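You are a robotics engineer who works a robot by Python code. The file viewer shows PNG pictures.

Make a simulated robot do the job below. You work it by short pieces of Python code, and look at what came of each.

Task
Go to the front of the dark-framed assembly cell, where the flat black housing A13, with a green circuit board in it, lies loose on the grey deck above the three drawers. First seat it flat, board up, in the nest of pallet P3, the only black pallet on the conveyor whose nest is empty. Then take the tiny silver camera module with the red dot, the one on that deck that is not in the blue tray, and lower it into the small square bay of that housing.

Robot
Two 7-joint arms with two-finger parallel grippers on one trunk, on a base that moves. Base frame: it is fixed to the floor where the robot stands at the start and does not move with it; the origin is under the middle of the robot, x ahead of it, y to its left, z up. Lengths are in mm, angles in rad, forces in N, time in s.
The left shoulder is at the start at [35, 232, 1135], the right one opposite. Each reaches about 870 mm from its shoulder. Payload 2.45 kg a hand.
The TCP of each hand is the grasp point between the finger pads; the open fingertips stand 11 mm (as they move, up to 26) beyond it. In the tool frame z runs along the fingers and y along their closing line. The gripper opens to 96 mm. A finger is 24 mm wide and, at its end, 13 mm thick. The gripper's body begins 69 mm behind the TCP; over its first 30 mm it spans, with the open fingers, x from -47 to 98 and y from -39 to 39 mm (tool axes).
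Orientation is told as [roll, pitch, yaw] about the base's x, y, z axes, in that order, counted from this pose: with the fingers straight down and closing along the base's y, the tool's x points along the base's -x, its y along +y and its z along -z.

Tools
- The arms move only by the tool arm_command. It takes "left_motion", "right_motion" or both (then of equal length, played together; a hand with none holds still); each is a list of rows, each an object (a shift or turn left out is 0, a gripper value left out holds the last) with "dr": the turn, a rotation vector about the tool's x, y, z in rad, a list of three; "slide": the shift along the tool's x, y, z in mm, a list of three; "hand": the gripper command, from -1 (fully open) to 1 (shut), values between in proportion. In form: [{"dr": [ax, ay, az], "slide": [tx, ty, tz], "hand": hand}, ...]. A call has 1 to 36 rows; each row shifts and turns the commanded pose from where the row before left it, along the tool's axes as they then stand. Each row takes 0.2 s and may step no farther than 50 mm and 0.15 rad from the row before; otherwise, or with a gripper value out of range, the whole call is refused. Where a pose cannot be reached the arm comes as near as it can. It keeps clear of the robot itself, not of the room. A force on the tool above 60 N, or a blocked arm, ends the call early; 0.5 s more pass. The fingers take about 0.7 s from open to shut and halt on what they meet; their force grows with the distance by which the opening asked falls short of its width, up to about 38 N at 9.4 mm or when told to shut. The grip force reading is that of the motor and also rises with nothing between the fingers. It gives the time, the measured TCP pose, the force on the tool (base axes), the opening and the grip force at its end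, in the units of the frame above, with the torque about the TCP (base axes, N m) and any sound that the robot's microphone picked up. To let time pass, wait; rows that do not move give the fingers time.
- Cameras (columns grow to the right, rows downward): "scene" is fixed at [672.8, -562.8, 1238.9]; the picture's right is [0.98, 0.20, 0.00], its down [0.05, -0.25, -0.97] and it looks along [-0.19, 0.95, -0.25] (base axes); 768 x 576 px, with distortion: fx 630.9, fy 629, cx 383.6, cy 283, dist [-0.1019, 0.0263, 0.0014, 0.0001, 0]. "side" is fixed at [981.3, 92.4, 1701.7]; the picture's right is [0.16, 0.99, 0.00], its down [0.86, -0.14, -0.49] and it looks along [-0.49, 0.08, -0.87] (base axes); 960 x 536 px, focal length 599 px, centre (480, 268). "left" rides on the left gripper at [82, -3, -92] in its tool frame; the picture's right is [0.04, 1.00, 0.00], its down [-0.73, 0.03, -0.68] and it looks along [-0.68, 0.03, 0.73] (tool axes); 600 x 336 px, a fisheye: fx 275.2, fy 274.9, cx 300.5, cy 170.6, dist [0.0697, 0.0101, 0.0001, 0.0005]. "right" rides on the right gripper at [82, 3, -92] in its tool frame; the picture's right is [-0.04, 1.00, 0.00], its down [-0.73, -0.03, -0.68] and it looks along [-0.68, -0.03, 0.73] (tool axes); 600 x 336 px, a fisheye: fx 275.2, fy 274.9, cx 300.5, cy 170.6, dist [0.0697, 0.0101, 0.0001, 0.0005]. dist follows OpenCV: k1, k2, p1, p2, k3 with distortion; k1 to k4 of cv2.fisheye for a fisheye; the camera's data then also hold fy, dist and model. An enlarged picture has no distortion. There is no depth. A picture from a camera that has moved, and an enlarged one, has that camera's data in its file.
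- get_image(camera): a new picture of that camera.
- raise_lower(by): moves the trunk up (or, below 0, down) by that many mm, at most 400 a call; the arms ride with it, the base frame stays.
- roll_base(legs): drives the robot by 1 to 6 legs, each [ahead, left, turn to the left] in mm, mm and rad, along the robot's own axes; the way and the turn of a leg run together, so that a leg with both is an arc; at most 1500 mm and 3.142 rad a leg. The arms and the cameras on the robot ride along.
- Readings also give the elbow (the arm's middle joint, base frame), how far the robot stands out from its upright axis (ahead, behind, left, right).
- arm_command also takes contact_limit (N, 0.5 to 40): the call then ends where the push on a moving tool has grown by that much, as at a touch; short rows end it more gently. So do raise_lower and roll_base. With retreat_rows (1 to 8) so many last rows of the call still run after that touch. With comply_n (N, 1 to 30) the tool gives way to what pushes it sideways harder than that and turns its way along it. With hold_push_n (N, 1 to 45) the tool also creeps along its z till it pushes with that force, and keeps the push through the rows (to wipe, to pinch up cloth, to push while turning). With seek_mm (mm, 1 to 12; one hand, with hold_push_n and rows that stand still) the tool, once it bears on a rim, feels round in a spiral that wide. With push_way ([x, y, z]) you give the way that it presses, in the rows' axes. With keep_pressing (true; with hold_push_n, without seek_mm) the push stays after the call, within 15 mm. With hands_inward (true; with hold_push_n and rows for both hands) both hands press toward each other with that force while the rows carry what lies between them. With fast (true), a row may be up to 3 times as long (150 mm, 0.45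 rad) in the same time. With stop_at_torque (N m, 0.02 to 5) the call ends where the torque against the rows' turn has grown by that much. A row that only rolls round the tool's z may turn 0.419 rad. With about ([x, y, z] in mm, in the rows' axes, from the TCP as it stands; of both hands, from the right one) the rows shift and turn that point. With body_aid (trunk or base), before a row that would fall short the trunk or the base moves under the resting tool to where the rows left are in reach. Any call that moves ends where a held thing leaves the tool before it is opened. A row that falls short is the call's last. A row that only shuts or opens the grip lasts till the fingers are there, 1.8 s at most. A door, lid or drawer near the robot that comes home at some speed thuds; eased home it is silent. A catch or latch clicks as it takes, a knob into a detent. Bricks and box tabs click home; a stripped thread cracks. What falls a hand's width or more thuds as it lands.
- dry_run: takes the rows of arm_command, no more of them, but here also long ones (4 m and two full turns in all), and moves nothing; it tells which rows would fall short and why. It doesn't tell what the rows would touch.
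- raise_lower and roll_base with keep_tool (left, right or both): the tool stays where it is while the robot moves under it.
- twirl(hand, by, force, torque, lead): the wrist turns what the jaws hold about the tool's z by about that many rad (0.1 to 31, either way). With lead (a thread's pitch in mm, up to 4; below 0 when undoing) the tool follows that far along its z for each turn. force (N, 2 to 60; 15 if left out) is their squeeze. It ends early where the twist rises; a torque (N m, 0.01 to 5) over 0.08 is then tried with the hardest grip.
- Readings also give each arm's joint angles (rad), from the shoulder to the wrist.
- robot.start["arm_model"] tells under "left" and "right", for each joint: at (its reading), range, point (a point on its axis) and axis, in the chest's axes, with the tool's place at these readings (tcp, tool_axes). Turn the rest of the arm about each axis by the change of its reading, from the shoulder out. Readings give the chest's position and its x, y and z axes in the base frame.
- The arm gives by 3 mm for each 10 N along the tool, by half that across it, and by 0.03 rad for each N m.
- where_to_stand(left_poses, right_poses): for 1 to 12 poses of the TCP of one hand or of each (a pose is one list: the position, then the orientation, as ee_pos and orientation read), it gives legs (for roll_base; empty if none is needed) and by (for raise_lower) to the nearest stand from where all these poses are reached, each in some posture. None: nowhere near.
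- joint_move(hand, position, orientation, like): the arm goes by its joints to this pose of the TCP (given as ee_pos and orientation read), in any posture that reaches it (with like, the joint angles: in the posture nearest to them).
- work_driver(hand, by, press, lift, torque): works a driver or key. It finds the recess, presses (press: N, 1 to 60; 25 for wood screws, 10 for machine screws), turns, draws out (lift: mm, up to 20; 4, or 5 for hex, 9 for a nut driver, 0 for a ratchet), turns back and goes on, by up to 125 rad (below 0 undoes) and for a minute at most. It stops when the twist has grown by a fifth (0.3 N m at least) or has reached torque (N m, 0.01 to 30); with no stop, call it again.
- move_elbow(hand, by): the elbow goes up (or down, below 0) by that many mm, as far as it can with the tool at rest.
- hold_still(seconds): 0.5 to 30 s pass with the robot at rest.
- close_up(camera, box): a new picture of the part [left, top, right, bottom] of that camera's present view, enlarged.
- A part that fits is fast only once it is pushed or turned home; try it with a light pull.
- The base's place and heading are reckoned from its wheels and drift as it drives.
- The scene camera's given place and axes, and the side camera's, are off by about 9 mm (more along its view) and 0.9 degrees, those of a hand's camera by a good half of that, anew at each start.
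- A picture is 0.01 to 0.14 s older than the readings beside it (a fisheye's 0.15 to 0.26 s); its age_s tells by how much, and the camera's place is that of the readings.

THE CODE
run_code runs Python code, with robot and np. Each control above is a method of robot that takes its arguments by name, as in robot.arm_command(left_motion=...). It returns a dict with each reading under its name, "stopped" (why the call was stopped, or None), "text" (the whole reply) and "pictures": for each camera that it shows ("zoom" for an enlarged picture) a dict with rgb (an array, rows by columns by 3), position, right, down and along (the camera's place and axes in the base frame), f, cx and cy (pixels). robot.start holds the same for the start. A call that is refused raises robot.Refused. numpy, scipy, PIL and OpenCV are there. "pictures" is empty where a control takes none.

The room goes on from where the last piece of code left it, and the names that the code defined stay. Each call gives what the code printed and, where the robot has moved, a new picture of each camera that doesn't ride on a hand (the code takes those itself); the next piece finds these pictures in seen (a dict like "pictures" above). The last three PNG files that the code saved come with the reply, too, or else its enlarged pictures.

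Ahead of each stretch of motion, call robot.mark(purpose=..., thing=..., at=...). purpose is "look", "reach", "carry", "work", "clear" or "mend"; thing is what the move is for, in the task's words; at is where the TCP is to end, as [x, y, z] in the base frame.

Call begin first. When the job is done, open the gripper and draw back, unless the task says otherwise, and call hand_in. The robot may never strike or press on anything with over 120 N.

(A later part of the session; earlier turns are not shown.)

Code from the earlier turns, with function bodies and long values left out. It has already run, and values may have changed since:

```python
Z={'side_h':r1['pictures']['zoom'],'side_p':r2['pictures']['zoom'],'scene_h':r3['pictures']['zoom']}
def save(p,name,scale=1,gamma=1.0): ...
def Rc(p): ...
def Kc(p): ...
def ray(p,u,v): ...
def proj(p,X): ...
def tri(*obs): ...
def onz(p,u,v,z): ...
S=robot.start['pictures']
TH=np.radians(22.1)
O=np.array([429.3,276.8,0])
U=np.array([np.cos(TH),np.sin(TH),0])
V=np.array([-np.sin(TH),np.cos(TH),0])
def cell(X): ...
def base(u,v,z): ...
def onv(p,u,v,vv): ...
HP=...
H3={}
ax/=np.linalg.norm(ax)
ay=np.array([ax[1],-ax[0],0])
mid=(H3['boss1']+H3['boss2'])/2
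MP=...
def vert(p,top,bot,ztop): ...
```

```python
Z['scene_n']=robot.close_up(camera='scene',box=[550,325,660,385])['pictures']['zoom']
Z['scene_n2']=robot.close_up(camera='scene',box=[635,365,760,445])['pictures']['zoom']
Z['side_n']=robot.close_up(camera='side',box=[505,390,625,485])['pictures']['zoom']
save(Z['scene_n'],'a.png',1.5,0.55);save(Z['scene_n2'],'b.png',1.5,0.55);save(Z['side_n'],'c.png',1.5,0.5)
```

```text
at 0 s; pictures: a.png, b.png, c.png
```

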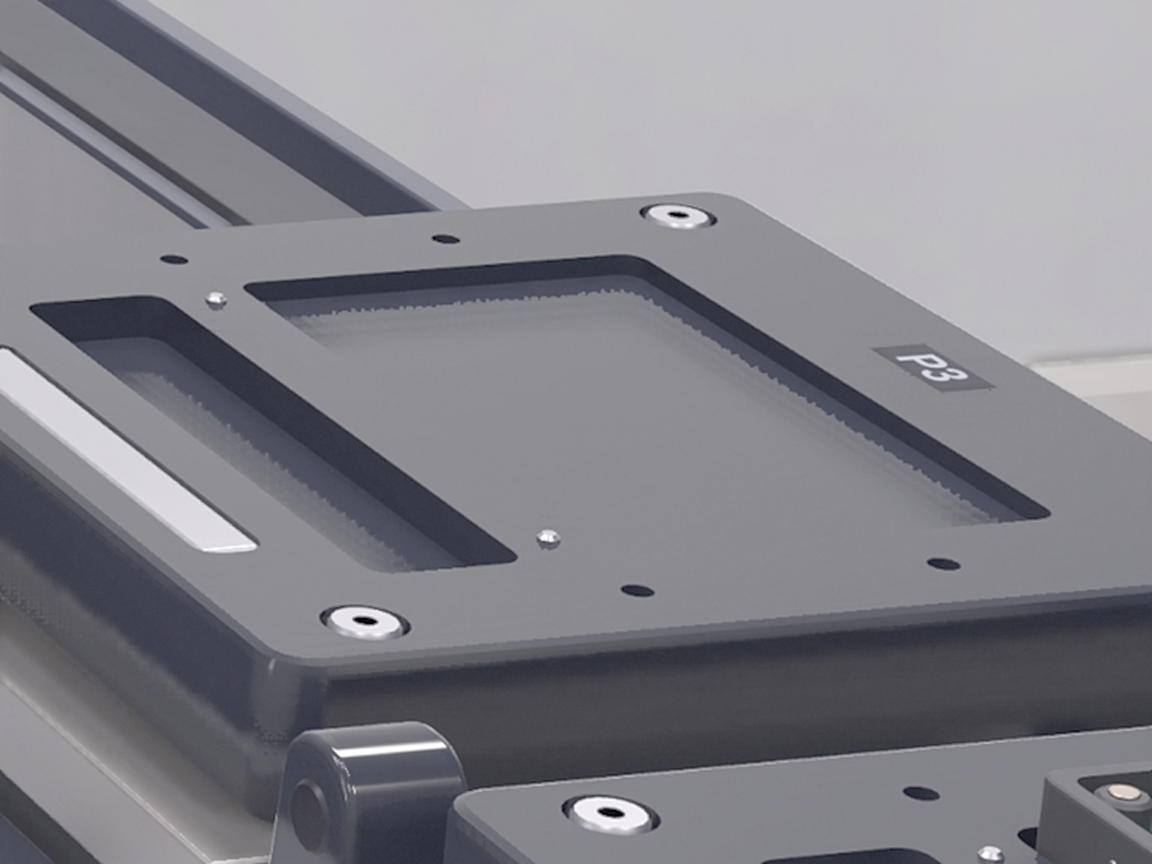

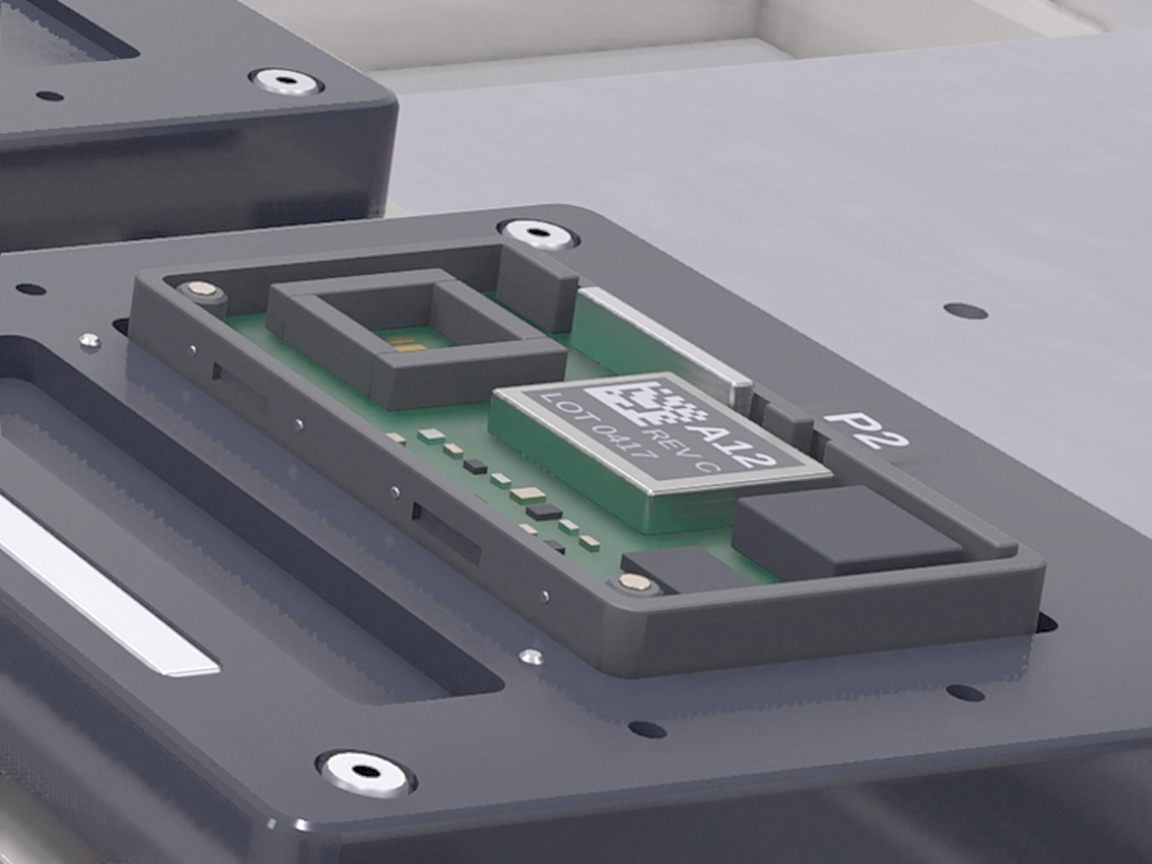

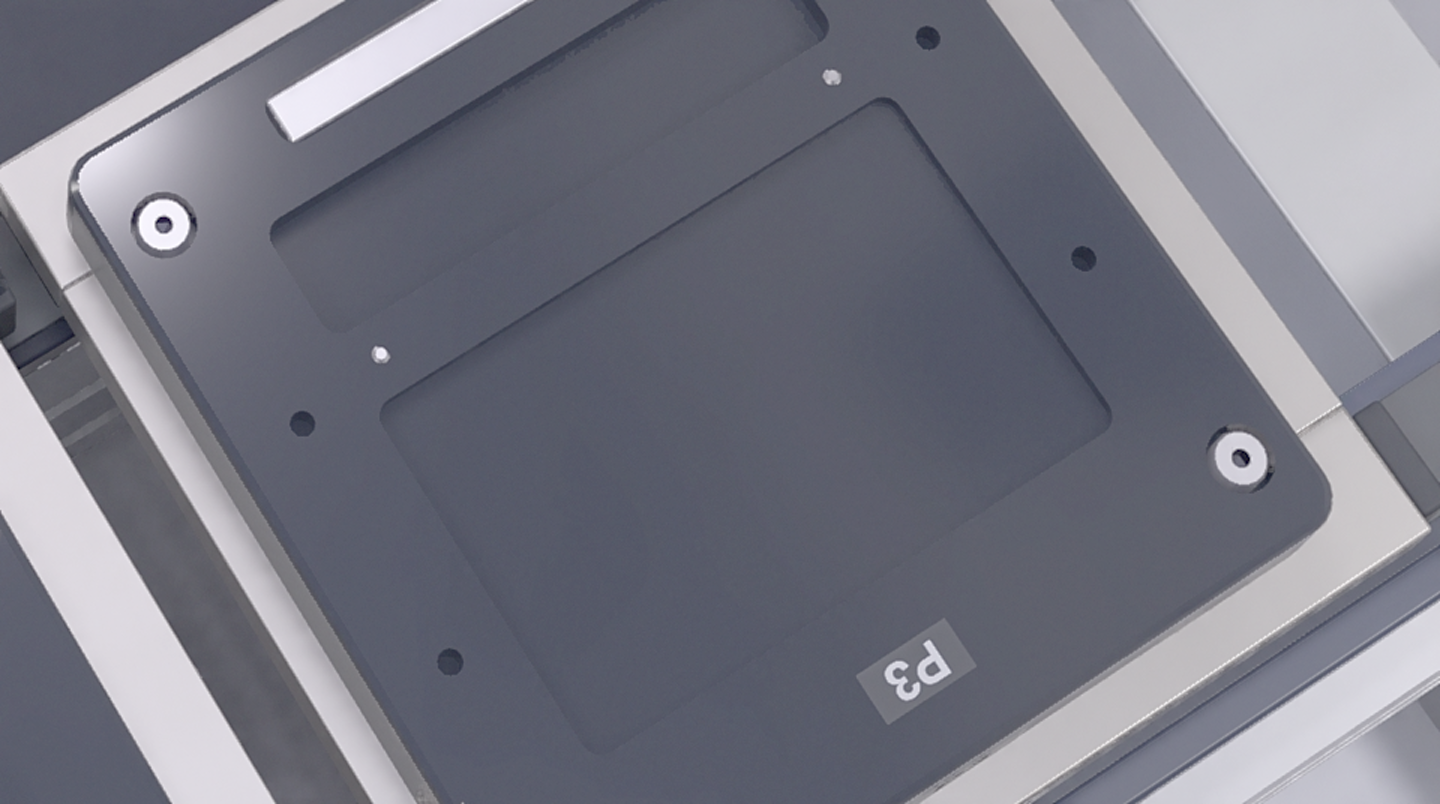

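```python
Z['r_z1']=robot.close_up(camera='right',box=[200,230,400,320])['pictures']['zoom']
Z['side_t']=robot.close_up(camera='side',box=[295,325,430,440])['pictures']['zoom']
Z['r_z2']=robot.close_up(camera='right',box=[150,0,450,150])['pictures']['zoom']
save(Z['r_z1'],'a.png',2,0.6);save(Z['side_t'],'b.png',1,0.8);save(Z['r_z2'],'c.png',2,0.8)
print({a:b for a,b in Z['r_z1'].items() if a!='rgb'},Z['r_z1']['rgb'].shape)
print('shelf foot',onz(S['side'],775,143,0),onz(S['scene'],224,455,0),'conv leg',onz(Z['left0'],778/2,42/2,0),cell(onz(Z['left0'],778/2,42/2,0)))
for px in [(297,105),(580,72),(318,476),(282,260),(641,218)]: print(px,[onz(Z['side_b'],*px,z) for z in (60,150,250)])
```

```text
{'position': array([ 233.5,   12.6, 1244.9]), 'right': array([ 0.04,  1.  , -0.  ]), 'down': array([ 0.73, -0.03,  0.68]), 'along': array([ 0.68, -0.03, -0.73]), 'f': 733.1, 'cx': 301.4, 'cy': -4.9, 'age_s': 0.2} (600, 600, 3)
shelf foot [-329.23 1407.88    0.  ] [-350.08 1417.74    0.  ] conv leg [643.55 830.02   0.  ] [406.64 431.97   0.  ]
(297, 105) [array([-409.54, -190.76,   60.  ]), array([-333.29, -175.24,  150.  ]), array([-248.57, -157.99,  250.  ])]
(580, 72) [array([-406.5 ,  178.78,   60.  ]), array([-330.42,  174.05,  150.  ]), array([-245.89,  168.79,  250.  ])]
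(318, 476) [array([ 131.12, -188.8 ,   60.  ]), array([ 177.73, -173.38,  150.  ]), array([ 229.52, -156.25,  250.  ])]
(282, 260) [array([-170.25, -218.6 ,   60.  ]), array([-107.12, -201.55,  150.  ]), array([ -36.98, -182.6 ,  250.  ])]
(641, 218) [array([-163.07,  224.15,   60.  ]), array([-100.33,  216.93,  150.  ]), array([-30.63, 208.91, 250.  ])]
at 0 s; pictures: a.png, b.png, c.png
```

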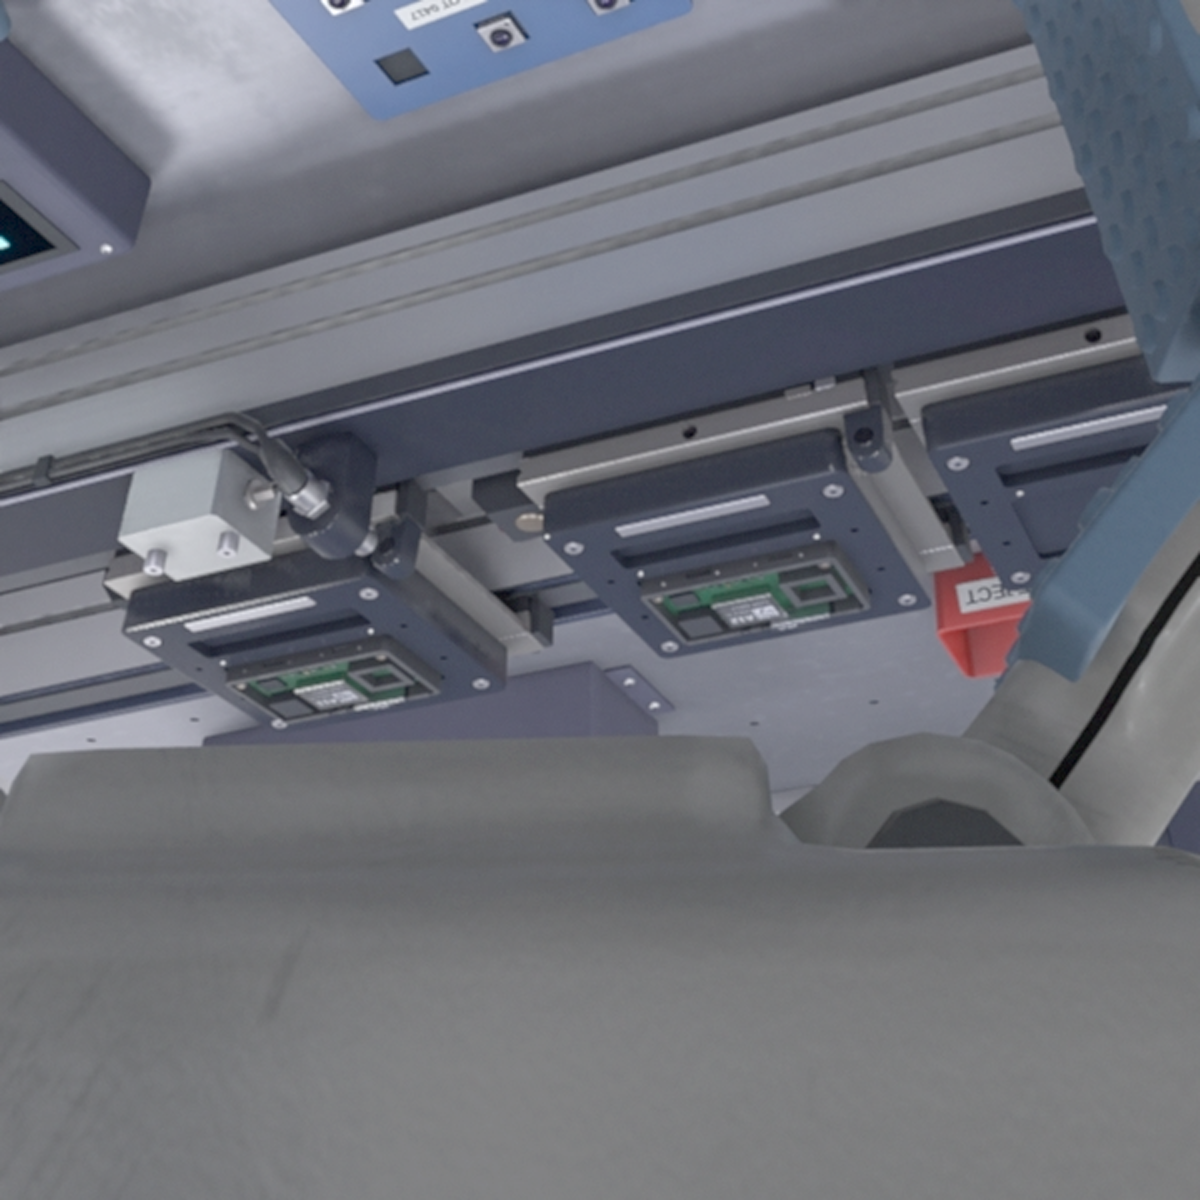

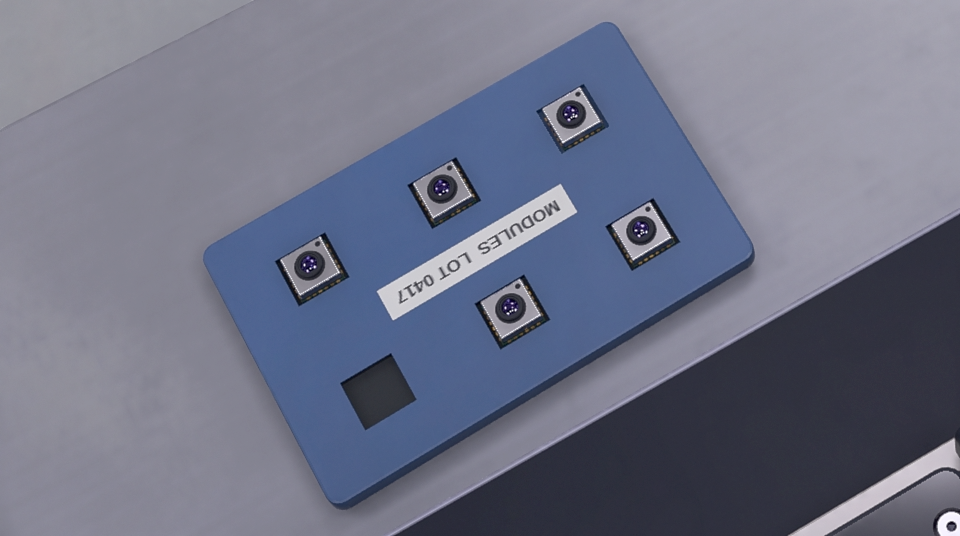

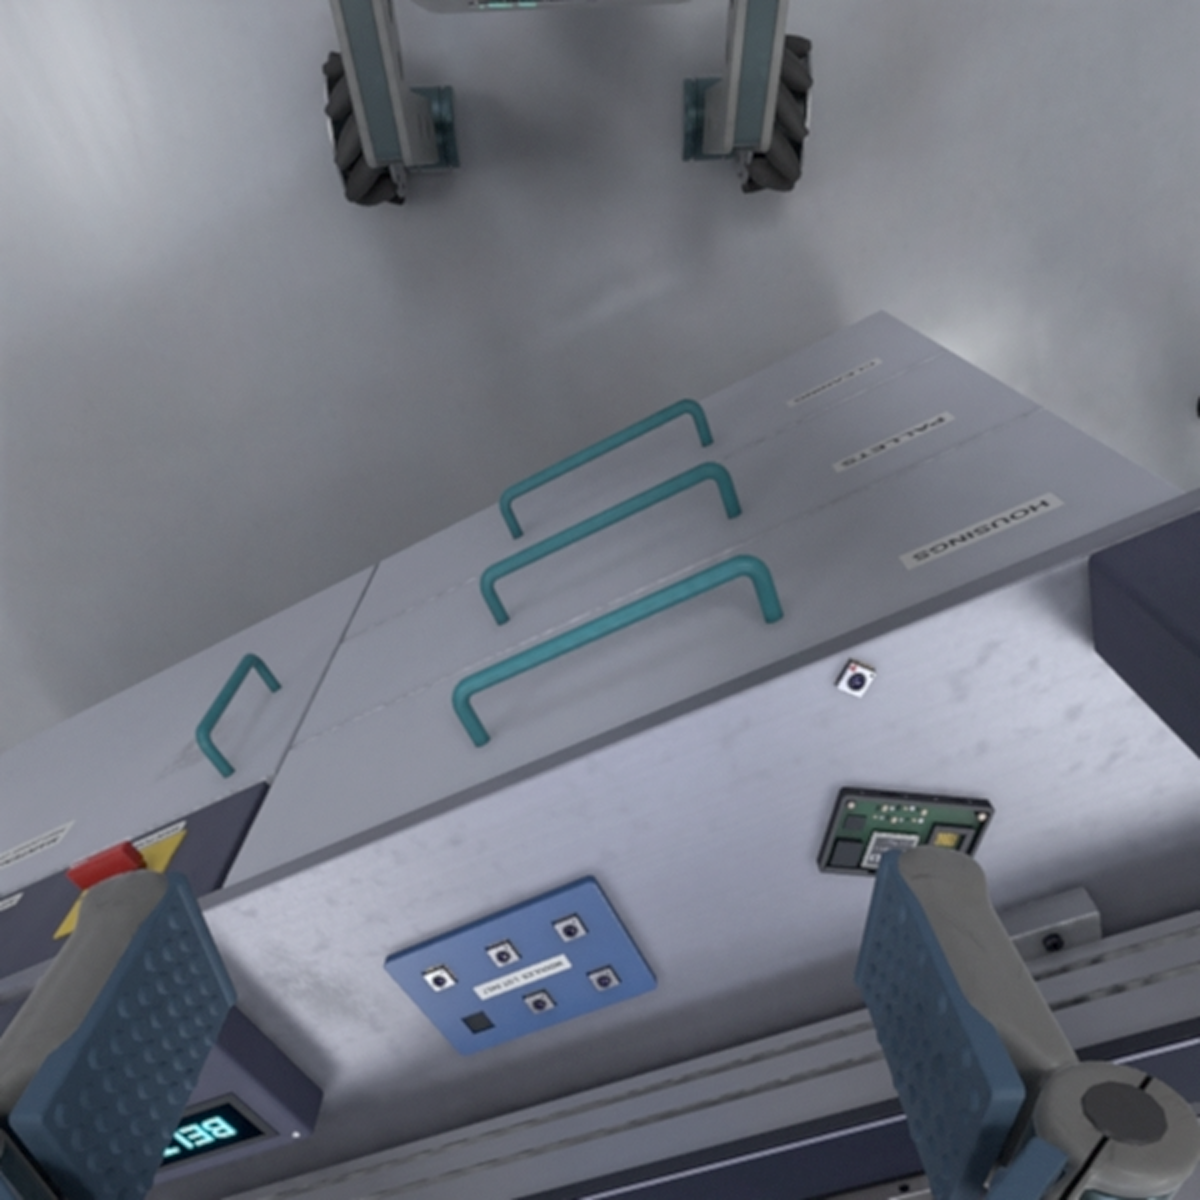

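```python
from scipy.spatial.transform import Rotation as Rot
from scipy.optimize import least_squares
R0=np.diag([-1.,1,-1])
def Rtool(rpy): return Rot.from_euler('xyz',rpy).as_matrix()@R0
AM=robot.start['arm_model']['right']
def fk(q):
    R=np.eye(3);t=np.zeros(3);pts=[];axs=[]
    for i in range(7):
        p=np.array(AM['point'][i]);a=np.array(AM['axis'][i]);a=a/np.linalg.norm(a)
        pts.append(R@p+t);axs.append(R@a)
        Ri=Rot.from_rotvec(a*(q[i]-AM['at'][i])).as_matrix()
        t=R@(p-Ri@p)+t;R=R@Ri
    return R@np.array(AM['tcp'])+t,R@np.array(AM['tool_axes']).T,np.array(pts),np.array(axs)
CP=np.array(robot.start['chest position']);CA=np.array(robot.start['chest axes']).T
q0=np.array(robot.start['right_joint angles'])
p,R,pts,_=fk(q0);print(CA@p+CP,CA@R,pts@CA.T+CP)
for px in [(345,200),(325,70),(795,185),(810,50),(385,165),(755,150)]: print(px,onz(Z['r_z2'],px[0]/2,px[1]/2,76),onz(Z['r_z2'],px[0]/2,px[1]/2,230))
def onu(p,u,v,uu):
    o,d=ray(p,u,v); return o+d*(uu-(o-O)@U)/(d@U)
for px in [(882,311),(706,442),(733,513),(773,617)]: print(px,cell(onu(Z['r_z2'],px[0]/2,px[1]/2,-48)))
rng=np.array(AM['range'])
def ik(pc,Rcw,q):
    def f(x):
        p,R,_,_=fk(x);return np.r_[p-pc,200*Rot.from_matrix(R@Rcw.T).as_rotvec(),3*(x-q)]
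    s=least_squares(f,np.clip(q,rng[:,0]+1e-3,rng[:,1]-1e-3),bounds=(rng[:,0],rng[:,1]));return s.x,np.linalg.norm(s.fun[:6])
def sim(u0,v0,hd,way):
    B=base(u0,v0,0);Rb=Rot.from_euler('z',TH+hd).as_matrix();cp=B+Rb@CP;ca=Rb@CA
    q=q0.copy();P=B+Rb@np.array(robot.start['right_ee_pos']);yw=TH+hd
    print('stand',u0,v0,np.degrees(hd),'tcp',cell(P),'shoulder',cell(fk(q)[2][1]@ca.T+cp))
    for n,c,y in way:
        T=base(*c)
        for s in np.linspace(0,1,8)[1:]:
            q,e=ik(ca.T@(P+(T-P)*s-cp),ca.T@Rtool([0,0,yw+(y-yw)*s]),q)
        P=T;yw=y;_,_,pts,axs=fk(q)
        a6=ca@axs[5]
        print('  ',n,q,round(e,1),'elbow',cell(ca@pts[3]+cp),'ax6',np.array([a6@U,a6@V]))
r=np.radians
way=[('hous',(76,-118,825),r(82)),('up',(76,-150,1010),r(95)),('nest',(342,-190,978),r(112)),('back',(100,-150,1010),r(90)),('mod',(-37,-118,822),r(67)),('up',(100,-150,1010),r(90)),('bay',(342,-163,985),r(112))]
for c in [(-410,-250,r(45)),(-410,-250,r(60)),(-410,-150,r(50)),(-410,-330,r(60))]: sim(*c,way)
```

```text
[ 309.49    4.96 1154.69] [[-1.  0.  0.]
 [ 0.  1.  0.]
 [-0.  0. -1.]] [[  35.4  -161.5  1134.16]
 [  35.49 -232.4  1134.21]
 [ 134.56 -252.12 1153.86]
 [ 367.82 -272.13 1215.63]
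 [ 368.04 -181.16 1269.77]
 [ 308.71    4.6  1361.25]
 [ 308.9     4.71 1306.28]]
(345, 200) [ 266.44 -242.91   76.  ] [ 262.1  -209.25  230.  ]
(325, 70) [ 176.14 -240.17   76.  ] [ 183.69 -206.87  230.  ]
(795, 185) [272.99 197.73  76.  ] [267.79 173.34 230.  ]
(810, 50) [181.09 201.64  76.  ] [187.99 176.73 230.  ]
(385, 165) [ 242.59 -198.43   76.  ] [ 241.39 -170.62  230.  ]
(755, 150) [246.16 156.92  76.  ] [244.5  137.91 230.  ]
(882, 311) [-48.    33.9  113.25]
(706, 442) [ -48.   -169.16  267.57]
(733, 513) [ -48.   -167.15  493.81]
(773, 617) [ -48.   -165.06  702.25]
stand -410 -250 45.0 tcp [-193.7   -21.82 1151.1 ] shoulder [-220.57 -389.24 1134.21]
   hous [ 1.19  0.96 -1.31  1.98 -1.85  1.56 -2.42] 0.0 elbow [ 108.7  -434.35 1043.57] ax6 [-0.98 -0.19]
   up [ 1.49  1.04 -1.12  2.07 -1.49  1.88 -2.6 ] 0.0 elbow [ 118.18 -449.2  1116.56] ax6 [-0.97 -0.24]
   nest [ 2.37  0.94 -2.57  1.66 -1.58  1.1  -3.  ] 109.1 elbow [  94.55 -450.86 1258.93] ax6 [-0.91  0.18]
   back [ 1.67  1.08 -1.35  2.   -1.46  1.78 -2.61] 0.0 elbow [ 116.36 -459.93 1146.02] ax6 [-0.99 -0.15]
   mod [ 1.33  0.87 -1.57  2.24 -1.88  1.51 -1.76] 0.0 elbow [ 115.2  -395.99 1057.54] ax6 [-0.83 -0.56]
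   up [ 1.66  1.08 -1.34  2.   -1.46  1.79 -2.6 ] 0.0 elbow [ 116.52 -459.45 1143.98] ax6 [-0.99 -0.15]
   bay [ 2.29  0.92 -2.44  1.6  -1.57  1.15 -3.  ] 108.4 elbow [ 100.14 -436.37 1250.73] ax6 [-0.92  0.19]
stand -410 -250 59.99999999999999 tcp [-260.12   26.39 1151.1 ] shoulder [-190.99 -335.46 1134.21]
   hous [ 1.05  1.36 -1.26  2.18 -1.82  1.42 -2.32] 0.0 elbow [ 138.19 -425.19 1086.75] ax6 [-0.96 -0.29]
   up [ 1.36  1.47 -0.99  2.27 -1.4   1.82 -2.56] 0.0 elbow [ 133.18 -451.96 1133.8 ] ax6 [-0.96 -0.28]
   nest [ 2.6   1.4  -2.57  1.73 -1.71  1.51 -3.  ] 108.0 elbow [ 131.28 -447.71 1181.03] ax6 [-0.93  0.24]
   back [ 2.14  1.5  -1.81  2.2  -1.39  1.75 -2.57] 0.0 elbow [ 129.32 -460.65 1153.84] ax6 [-0.98 -0.19]
   mod [ 1.71  1.17 -2.07  2.43 -1.89  1.27 -1.58] 0.0 elbow [ 153.05 -352.15 1130.22] ax6 [-0.71 -0.7 ]
   up [ 2.11  1.5  -1.78  2.2  -1.39  1.76 -2.57] 0.0 elbow [ 129.42 -460.5  1153.16] ax6 [-0.98 -0.19]
   bay [ 2.58  1.33 -2.57  1.7  -1.67  1.46 -3.  ] 103.7 elbow [ 133.45 -432.58 1197.12] ax6 [-0.93  0.22]
stand -410 -150 50.0 tcp [-214.41   96.17 1151.1 ] shoulder [-209.16 -272.2  1134.21]
   hous [ 1.02  1.41 -1.26  2.25 -1.84  1.4  -2.46] 0.0 elbow [  94.31 -429.8  1092.61] ax6 [-0.99 -0.15]
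   up [ 1.34  1.53 -0.97  2.32 -1.37  1.8  -2.73] 0.0 elbow [  80.5  -458.56 1138.66] ax6 [-0.99 -0.11]
   nest [ 2.54  1.32 -2.57  1.78 -1.75  1.42 -3.  ] 124.8 elbow [  95.89 -418.98 1197.87] ax6 [-0.9   0.28]
   back [ 1.55  1.53 -1.19  2.24 -1.39  1.79 -2.72] 0.0 elbow [  80.41 -458.63 1141.3 ] ax6 [-1.   -0.03]
   mod [ 1.19  1.29 -1.54  2.51 -1.95  1.44 -1.81] 6.5 elbow [ 108.91 -393.09 1080.54] ax6 [-0.85 -0.52]
   up [ 1.57  1.53 -1.21  2.24 -1.39  1.79 -2.72] 0.0 elbow [  80.37 -458.68 1141.53] ax6 [-1.   -0.03]
   bay [ 2.53  1.26 -2.57  1.76 -1.71  1.38 -3.  ] 119.5 elbow [  99.16 -404.78 1211.77] ax6 [-0.91  0.26]
stand -410 -330 59.99999999999999 tcp [-260.12  -53.61 1151.1 ] shoulder [-190.99 -415.46 1134.21]
   hous [ 1.14  1.12 -1.27  1.98 -1.83  1.51 -2.31] 0.0 elbow [ 144.61 -427.69 1057.44] ax6 [-0.95 -0.31]
   up [ 1.44  1.21 -1.07  2.09 -1.48  1.88 -2.49] 0.0 elbow [ 152.02 -443.21 1118.86] ax6 [-0.94 -0.35]
   nest [ 2.48  1.2  -2.57  1.64 -1.61  1.31 -3.  ] 96.2 elbow [ 137.05 -474.55 1221.11] ax6 [-0.94  0.18]
   back [ 1.81  1.26 -1.52  2.02 -1.43  1.74 -2.5 ] 0.0 elbow [ 149.86 -458.92 1158.45] ax6 [-0.97 -0.25]
   mod [ 1.46  0.99 -1.72  2.21 -1.83  1.4  -1.63] 0.0 elbow [ 147.71 -369.4  1091.49] ax6 [-0.75 -0.67]
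   up [ 1.8   1.26 -1.5   2.02 -1.43  1.75 -2.5 ] 0.0 elbow [ 150.   -458.62 1157.01] ax6 [-0.97 -0.25]
   bay [ 2.43  1.14 -2.52  1.6  -1.57  1.29 -3.  ] 95.3 elbow [ 137.91 -454.91 1228.66] ax6 [-0.94  0.17]
at 0 s; pictures: none, as the robot has not moved
```

```python
way=[('pre',(60,-125,930),r(-8)),('hous',(76,-118,815),r(-8)),('up',(76,-150,1000),r(5)),('nest',(342,-190,970),r(22)),('back',(100,-150,1000),r(0)),('mod',(-37,-118,822),r(-23)),('up',(100,-150,1010),r(0)),('bay',(342,-163,985),r(22))]
for c in [(-420,-330,r(60)),(-420,-330,r(50)),(-420,-380,r(70))]: sim(*c,way)
def rows_from(P,R,poses,hands=None):
    out=[]
    for i,(P2,R2) in enumerate(poses):
        row={'slide':[float(x) for x in R.T@(P2-P)],'dr':[float(x) for x in Rot.from_matrix(R.T@R2).as_rotvec()]}
        if hands is not None and hands[i] is not None: row['hand']=float(hands[i])
        out.append(row);P,R=P2,R2
    return out
u0,v0,hd=-420,-330,r(60)
B=base(u0,v0,0);Rb=Rot.from_euler('z',TH+hd).as_matrix()
poses=[(Rb.T@(base(*c)-B),Rb.T@Rtool([0,0,y])) for n,c,y in way]
d=robot.dry_run(right_motion=rows_from(np.array(robot.start['right_ee_pos']),Rtool(robot.start['right_orientation']),poses))
print(d['text'],d.keys())
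print('sensor',cell(tri((S['side'],286,462),(S['scene'],648,516))[0]),cell(tri((S['side'],253,497),(S['scene'],707,541))[0]))
```

```text
stand -420 -330 59.99999999999999 tcp [-270.12  -53.61 1151.1 ] shoulder [-200.99 -415.46 1134.21]
   pre [ 1.37  1.17 -1.23  2.07 -1.63  1.69 -0.69] 0.0 elbow [ 141.4  -430.36 1099.44] ax6 [-0.94 -0.35]
   hous [ 1.18  1.13 -1.35  1.95 -1.82  1.46 -0.76] 0.0 elbow [ 135.92 -427.69 1063.44] ax6 [-0.96 -0.28]
   up [ 1.48  1.23 -1.15  2.07 -1.49  1.83 -0.96] 0.0 elbow [ 141.57 -450.12 1123.59] ax6 [-0.95 -0.31]
   nest [ 1.5   1.18 -1.21  1.13 -1.72  1.76 -2.16] 0.0 elbow [ 142.87 -432.3  1122.41] ax6 [-0.83  0.56]
   back [ 1.49  1.24 -1.17  2.   -1.51  1.82 -0.95] 0.0 elbow [ 141.1  -454.83 1125.05] ax6 [-0.97 -0.23]
   mod [ 1.18  1.   -1.38  2.19 -1.89  1.55 -0.14] 0.0 elbow [ 130.67 -387.94 1045.22] ax6 [-0.8 -0.6]
   up [ 1.5   1.24 -1.15  1.99 -1.49  1.85 -0.95] 0.0 elbow [ 141.41 -452.32 1126.32] ax6 [-0.97 -0.23]
   bay [ 1.55  1.1  -1.21  1.05 -1.75  1.79 -2.16] 0.0 elbow [ 143.21 -403.34 1128.14] ax6 [-0.83  0.56]
stand -420 -330 50.0 tcp [-224.41  -83.83 1151.1 ] shoulder [-219.16 -452.2  1134.21]
   pre [ 1.41  0.89 -1.27  1.91 -1.67  1.73 -0.75] 0.0 elbow [ 121.77 -433.44 1088.58] ax6 [-0.96 -0.29]
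   hous [ 1.24  0.87 -1.37  1.79 -1.84  1.52 -0.84] 0.0 elbow [ 112.85 -433.25 1044.31] ax6 [-0.98 -0.21]
   up [ 1.53  0.95 -1.21  1.92 -1.54  1.85 -1.01] 0.0 elbow [ 125.   -452.1  1119.43] ax6 [-0.97 -0.26]
   nest [ 1.59  0.85 -1.28  0.9  -1.75  1.74 -2.24] 0.0 elbow [ 123.41 -416.45 1129.04] ax6 [-0.78  0.62]
   back [ 1.54  0.97 -1.22  1.85 -1.55  1.84 -1.  ] 0.0 elbow [ 125.08 -455.71 1121.91] ax6 [-0.98 -0.18]
   mod [ 1.23  0.77 -1.4   2.05 -1.89  1.59 -0.23] 0.0 elbow [ 105.66 -402.43 1030.81] ax6 [-0.85 -0.53]
   up [ 1.55  0.96 -1.2   1.85 -1.55  1.87 -1.  ] 0.0 elbow [ 125.16 -453.38 1123.89] ax6 [-0.98 -0.18]
   bay [ 1.64  0.76 -1.3   0.78 -1.77  1.75 -2.27] 0.1 elbow [ 118.37 -383.63 1140.17] ax6 [-0.77  0.64]
stand -420 -380 70.0 tcp [-320.4   -81.78 1151.1 ] shoulder [-189.47 -426.13 1134.21]
   pre [ 1.35  1.3  -1.23  2.07 -1.61  1.66 -0.65] 0.0 elbow [ 154.13 -427.77 1109.83] ax6 [-0.92 -0.39]
   hous [ 1.17  1.26 -1.35  1.95 -1.79  1.41 -0.71] 0.0 elbow [ 150.64 -421.81 1079.71] ax6 [-0.94 -0.33]
   up [ 1.46  1.37 -1.14  2.07 -1.48  1.81 -0.92] 0.0 elbow [ 154.22 -448.59 1129.26] ax6 [-0.94 -0.35]
   nest [ 1.45  1.35 -1.18  1.18 -1.69  1.74 -2.11] 0.0 elbow [ 154.52 -442.18 1126.06] ax6 [-0.86  0.52]
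   back [ 1.47  1.39 -1.15  2.01 -1.5   1.81 -0.91] 0.0 elbow [ 153.82 -454.23 1130.4 ] ax6 [-0.96 -0.27]
   mod [ 1.17  1.12 -1.37  2.18 -1.87  1.5  -0.09] 0.0 elbow [ 143.39 -378.31 1059.5 ] ax6 [-0.77 -0.64]
   up [ 1.48  1.38 -1.13  2.   -1.48  1.83 -0.91] 0.0 elbow [ 154.02 -451.78 1131.36] ax6 [-0.96 -0.27]
   bay [ 1.51  1.26 -1.17  1.09 -1.73  1.79 -2.12] 0.0 elbow [ 154.66 -412.37 1128.18] ax6 [-0.85  0.52]
every row is in reach dict_keys(['stopped', 'text', 'every row is in reach', 'pictures'])
sensor [ 186.1  -501.72  945.92] [ 204.89 -548.3   952.8 ]
at 0 s; pictures: scene, side
```

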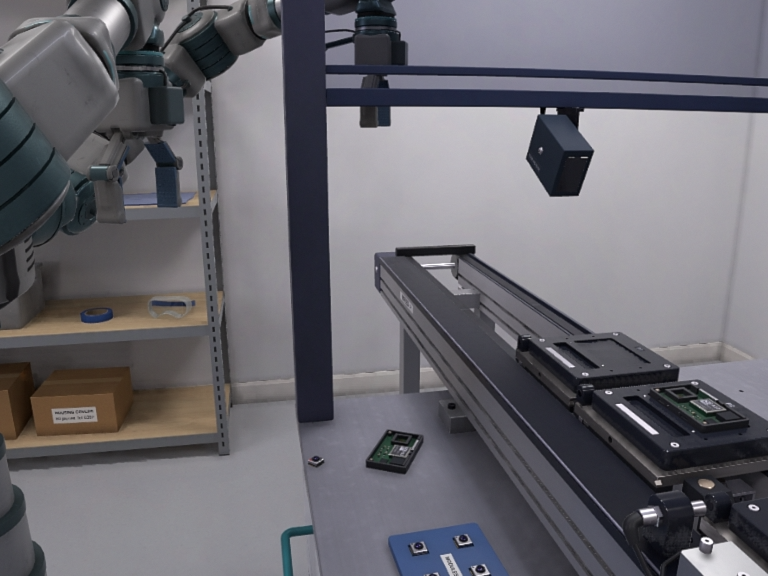

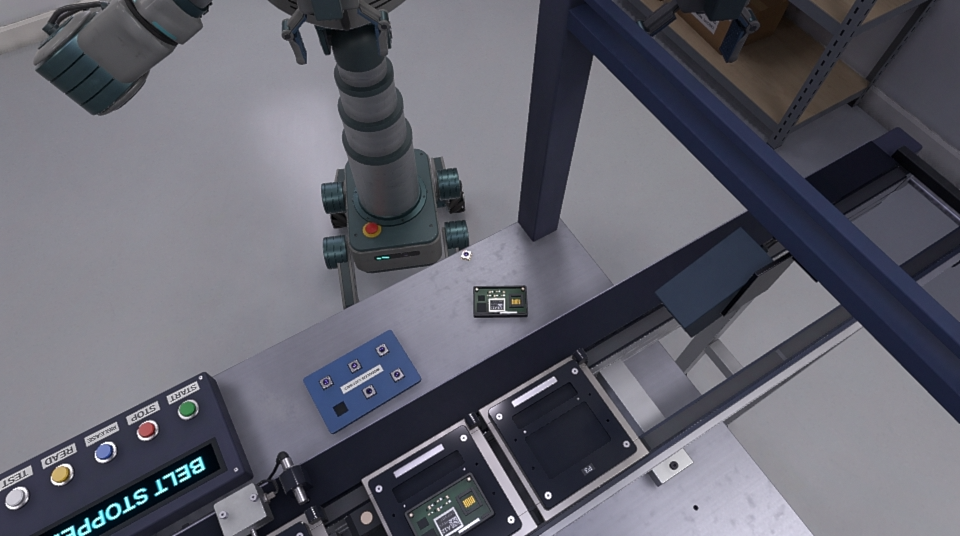

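```python
a=robot.close_up(camera='left',box=[0,100,300,336])['pictures']['zoom']
b=robot.close_up(camera='right',box=[250,236,600,336])['pictures']['zoom']
c=robot.close_up(camera='left',box=[200,0,600,60])['pictures']['zoom']
save(a,'a.png',1.5,0.6);save(b,'b.png',1.5,0.6);save(c,'c.png',1.5,0.8)
for p in (a,b,c): print({k:v for k,v in p.items() if k!='rgb'})
```

```text
{'position': array([ 394.1,  404.8, 1322.8]), 'right': array([-0.04,  1.  ,  0.  ]), 'down': array([0.73, 0.03, 0.68]), 'along': array([ 0.68,  0.03, -0.73]), 'f': 237.4, 'cx': 508.8, 'cy': 90.8, 'age_s': 0.235}
{'position': array([ 233.5,   12.6, 1244.9]), 'right': array([ 0.04,  1.  , -0.  ]), 'down': array([ 0.73, -0.03,  0.68]), 'along': array([ 0.68, -0.03, -0.73]), 'f': 255.4, 'cx': 52.1, 'cy': 52.1, 'age_s': 0.2}
{'position': array([ 394.1,  404.8, 1322.8]), 'right': array([-0.04,  1.  ,  0.  ]), 'down': array([0.73, 0.03, 0.68]), 'along': array([ 0.68,  0.03, -0.73]), 'f': 233.8, 'cx': 98.6, 'cy': 501.0, 'age_s': 0.235}
at 0 s; pictures: a.png, b.png, c.png
```

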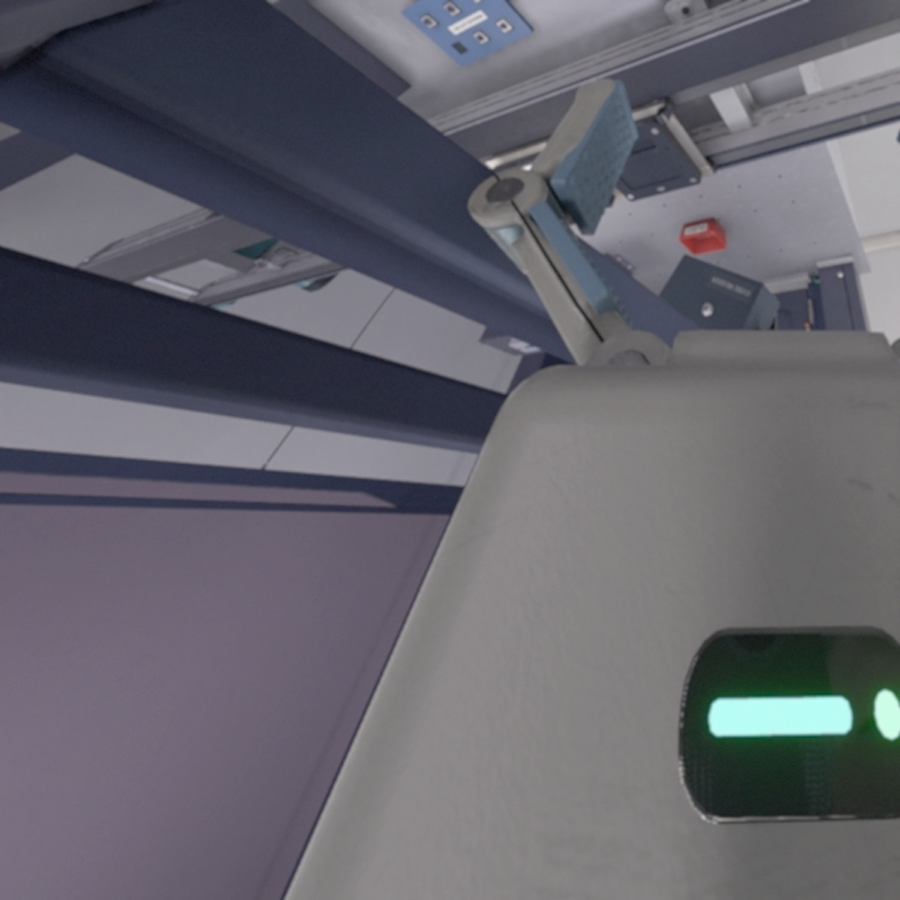

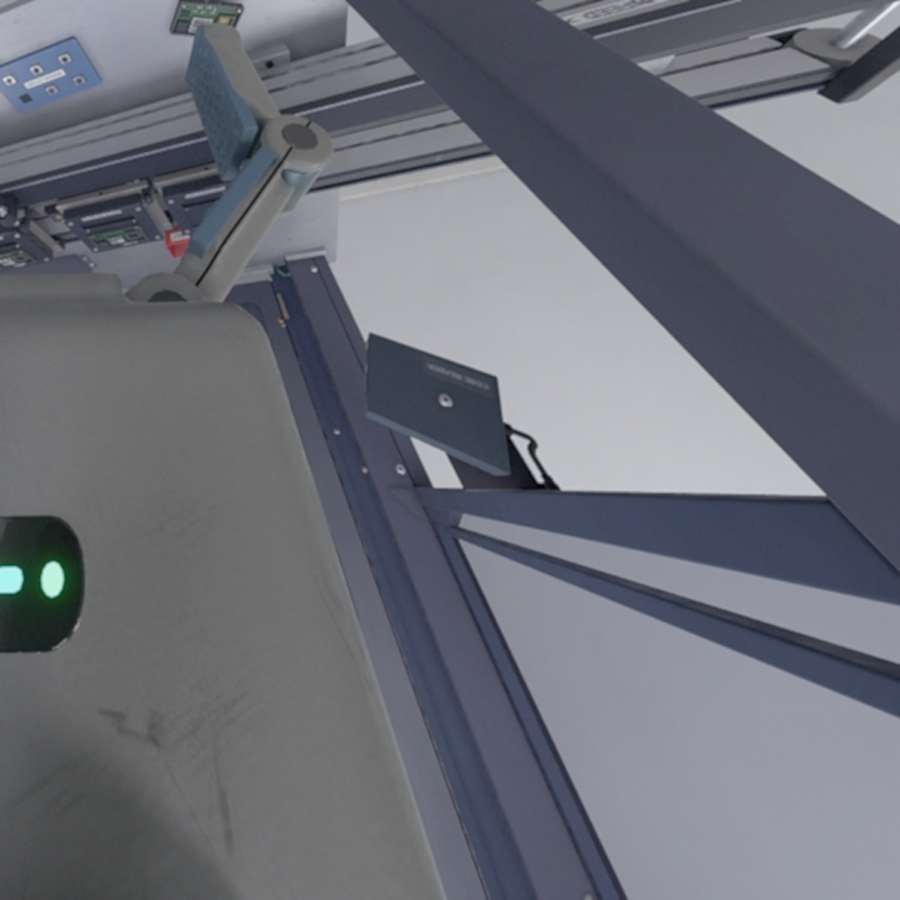

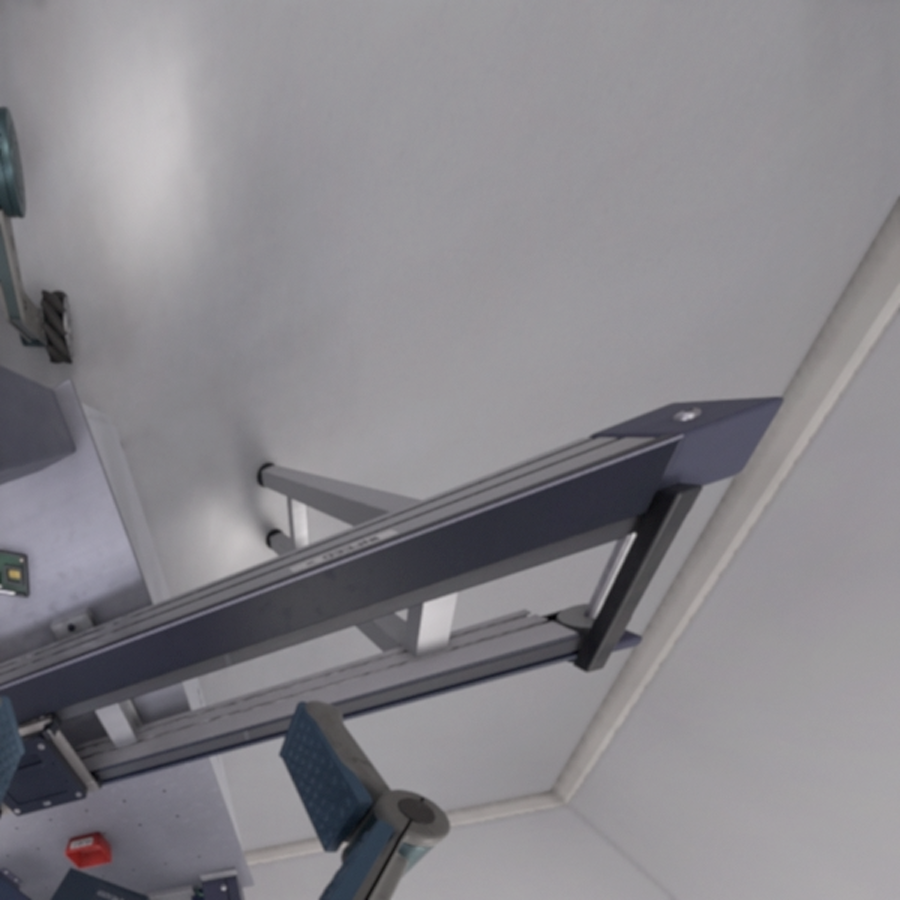

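```python
x0,y0,h0=robot.start['robot x, y, heading']
B=base(-420,-335,0);dth=TH+r(60)-h0
D=Rot.from_euler('z',-h0).apply(B-np.array([x0,y0,0]))
tw=Rot.from_euler('z',-dth/2).apply(D)*(dth/2)/np.sin(dth/2)
print(B,tw,dth)
endp=B+Rot.from_euler('z',dth).apply(np.array(robot.start['right_ee_pos']))
robot.mark(purpose='reach',thing='front of the assembly cell, housing A13',at=[float(x) for x in endp])
st=robot.roll_base(legs=[[float(tw[0]),float(tw[1]),float(dth)]])
print(st['text'])
Z['r1']=robot.get_image(camera='right')['pictures']['right'];save(Z['r1'],'a.png',2,0.8)
```

```text
[ 166.19 -191.6     0.  ] [   0.76 -280.42    0.  ] 1.4349153158873444
clock: 4.0
left_ee_pos: [-167.6, 336.9, 1229.3]
left_orientation: [-0.003, 0.002, 1.426]
left_contact_force: [-0.5, 0.1, 0.2]
left_ft_torque: [0.0, -0.02, -0.03]
left_opening: 95.7
left_grip_force: 0.0
left_joint angles: [-0.367, 2.372, 0.641, 1.312, 2.255, -1.77, 0.246]
left_elbow: [-261.6, 40.4, 1358.4]
right_ee_pos: [204.4, 118.6, 1152.5]
right_orientation: [-0.003, 0.002, 1.423]
right_contact_force: [0.3, 0.4, -1.2]
right_ft_torque: [0.0, -0.02, -0.03]
right_opening: 96.0
right_grip_force: 0.2
right_joint angles: [1.84, 0.188, -1.047, 1.923, -1.164, 2.011, -1.264]
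right_elbow: [488.9, 131.2, 1217.5]
trunk travel left (down, up): [-303.0, 264.0]
robot x, y, heading: [167.3, -193.4, 1.426]
stands out: [524.0, 285.0, 540.0, 338.0]
chest position: [168.8, -173.6, 1134.9]
chest axes: [[0.1448, 0.9864, -0.0775], [-0.9894, 0.1451, -0.0022], [0.009, 0.077, 0.997]]
cut short: leg 1
at 4 s; pictures: scene, side, a.png
```

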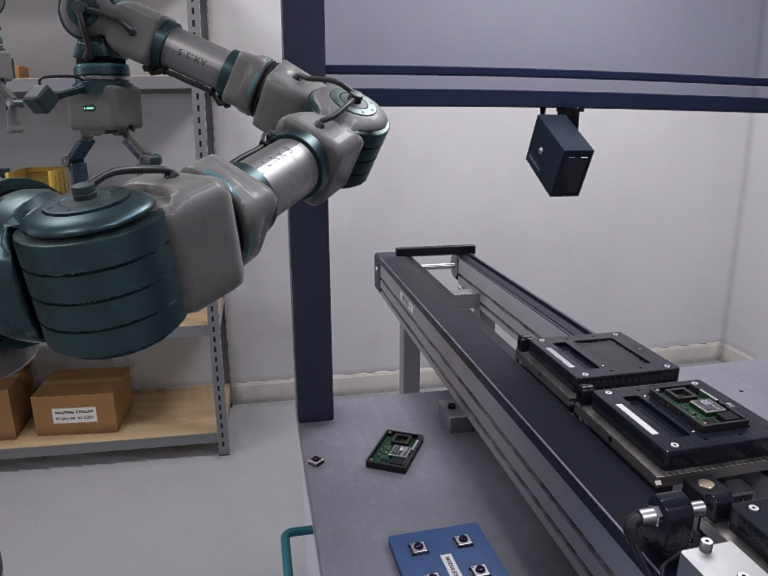

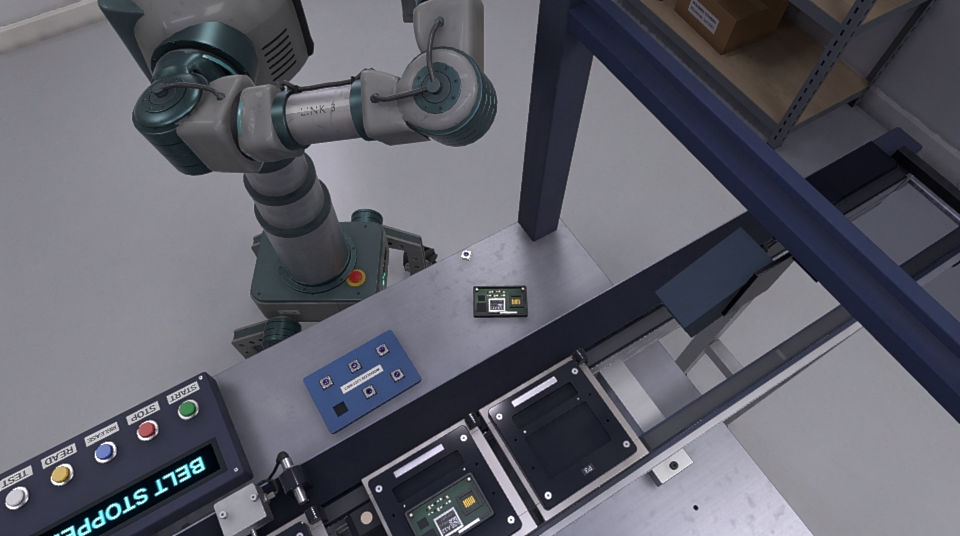

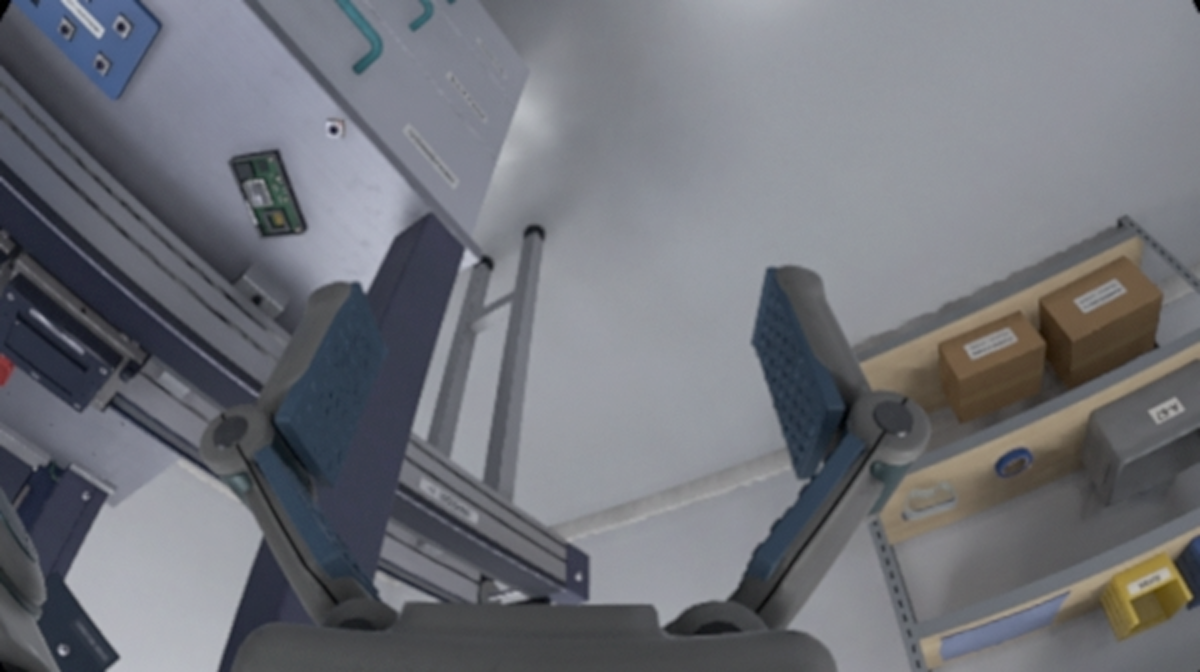

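```python
print(st['stopped'],[k for k in st])
a=robot.close_up(camera='right',box=[130,0,380,30])['pictures']['zoom'];save(a,'a.png',2,0.7)
Z['r1_h']=robot.close_up(camera='right',box=[105,50,185,125])['pictures']['zoom'];save(Z['r1_h'],'b.png',2,0.7)
Z['scene_w']=robot.close_up(camera='scene',box=[10,0,240,172])['pictures']['zoom'];save(Z['scene_w'],'c.png',1.5,0.7)
Z['r1_b']=a
print({k:v for k,v in a.items() if k!='rgb'})
Rt=Rtool(st['right_orientation']);print(Rt.T@(a['position']-st['right_ee_pos']),Rt.T@Rc(a))
```

```text
None ['stopped', 'text', 'clock', 'left_ee_pos', 'left_orientation', 'left_contact_force', 'left_ft_torque', 'left_opening', 'left_grip_force', 'left_joint angles', 'left_elbow', 'right_ee_pos', 'right_orientation', 'right_contact_force', 'right_ft_torque', 'right_opening', 'right_grip_force', 'right_joint angles', 'right_elbow', 'trunk travel left (down, up)', 'robot x, y, heading', 'stands out', 'chest position', 'chest axes', 'cut short', 'pictures']
{'position': array([ 189.3,   38.2, 1243.8]), 'right': array([-0.98,  0.19, -0.  ]), 'down': array([0.13, 0.72, 0.68]), 'along': array([ 0.13,  0.67, -0.73]), 'f': 542.6, 'cx': 421.1, 'cy': 661.0, 'age_s': 0.206}
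[ 81.93   2.82 -91.15] [[-0.04 -0.73 -0.68]
 [ 1.   -0.03 -0.03]
 [-0.   -0.68  0.73]]
at 4 s; pictures: a.png, b.png, c.png
```

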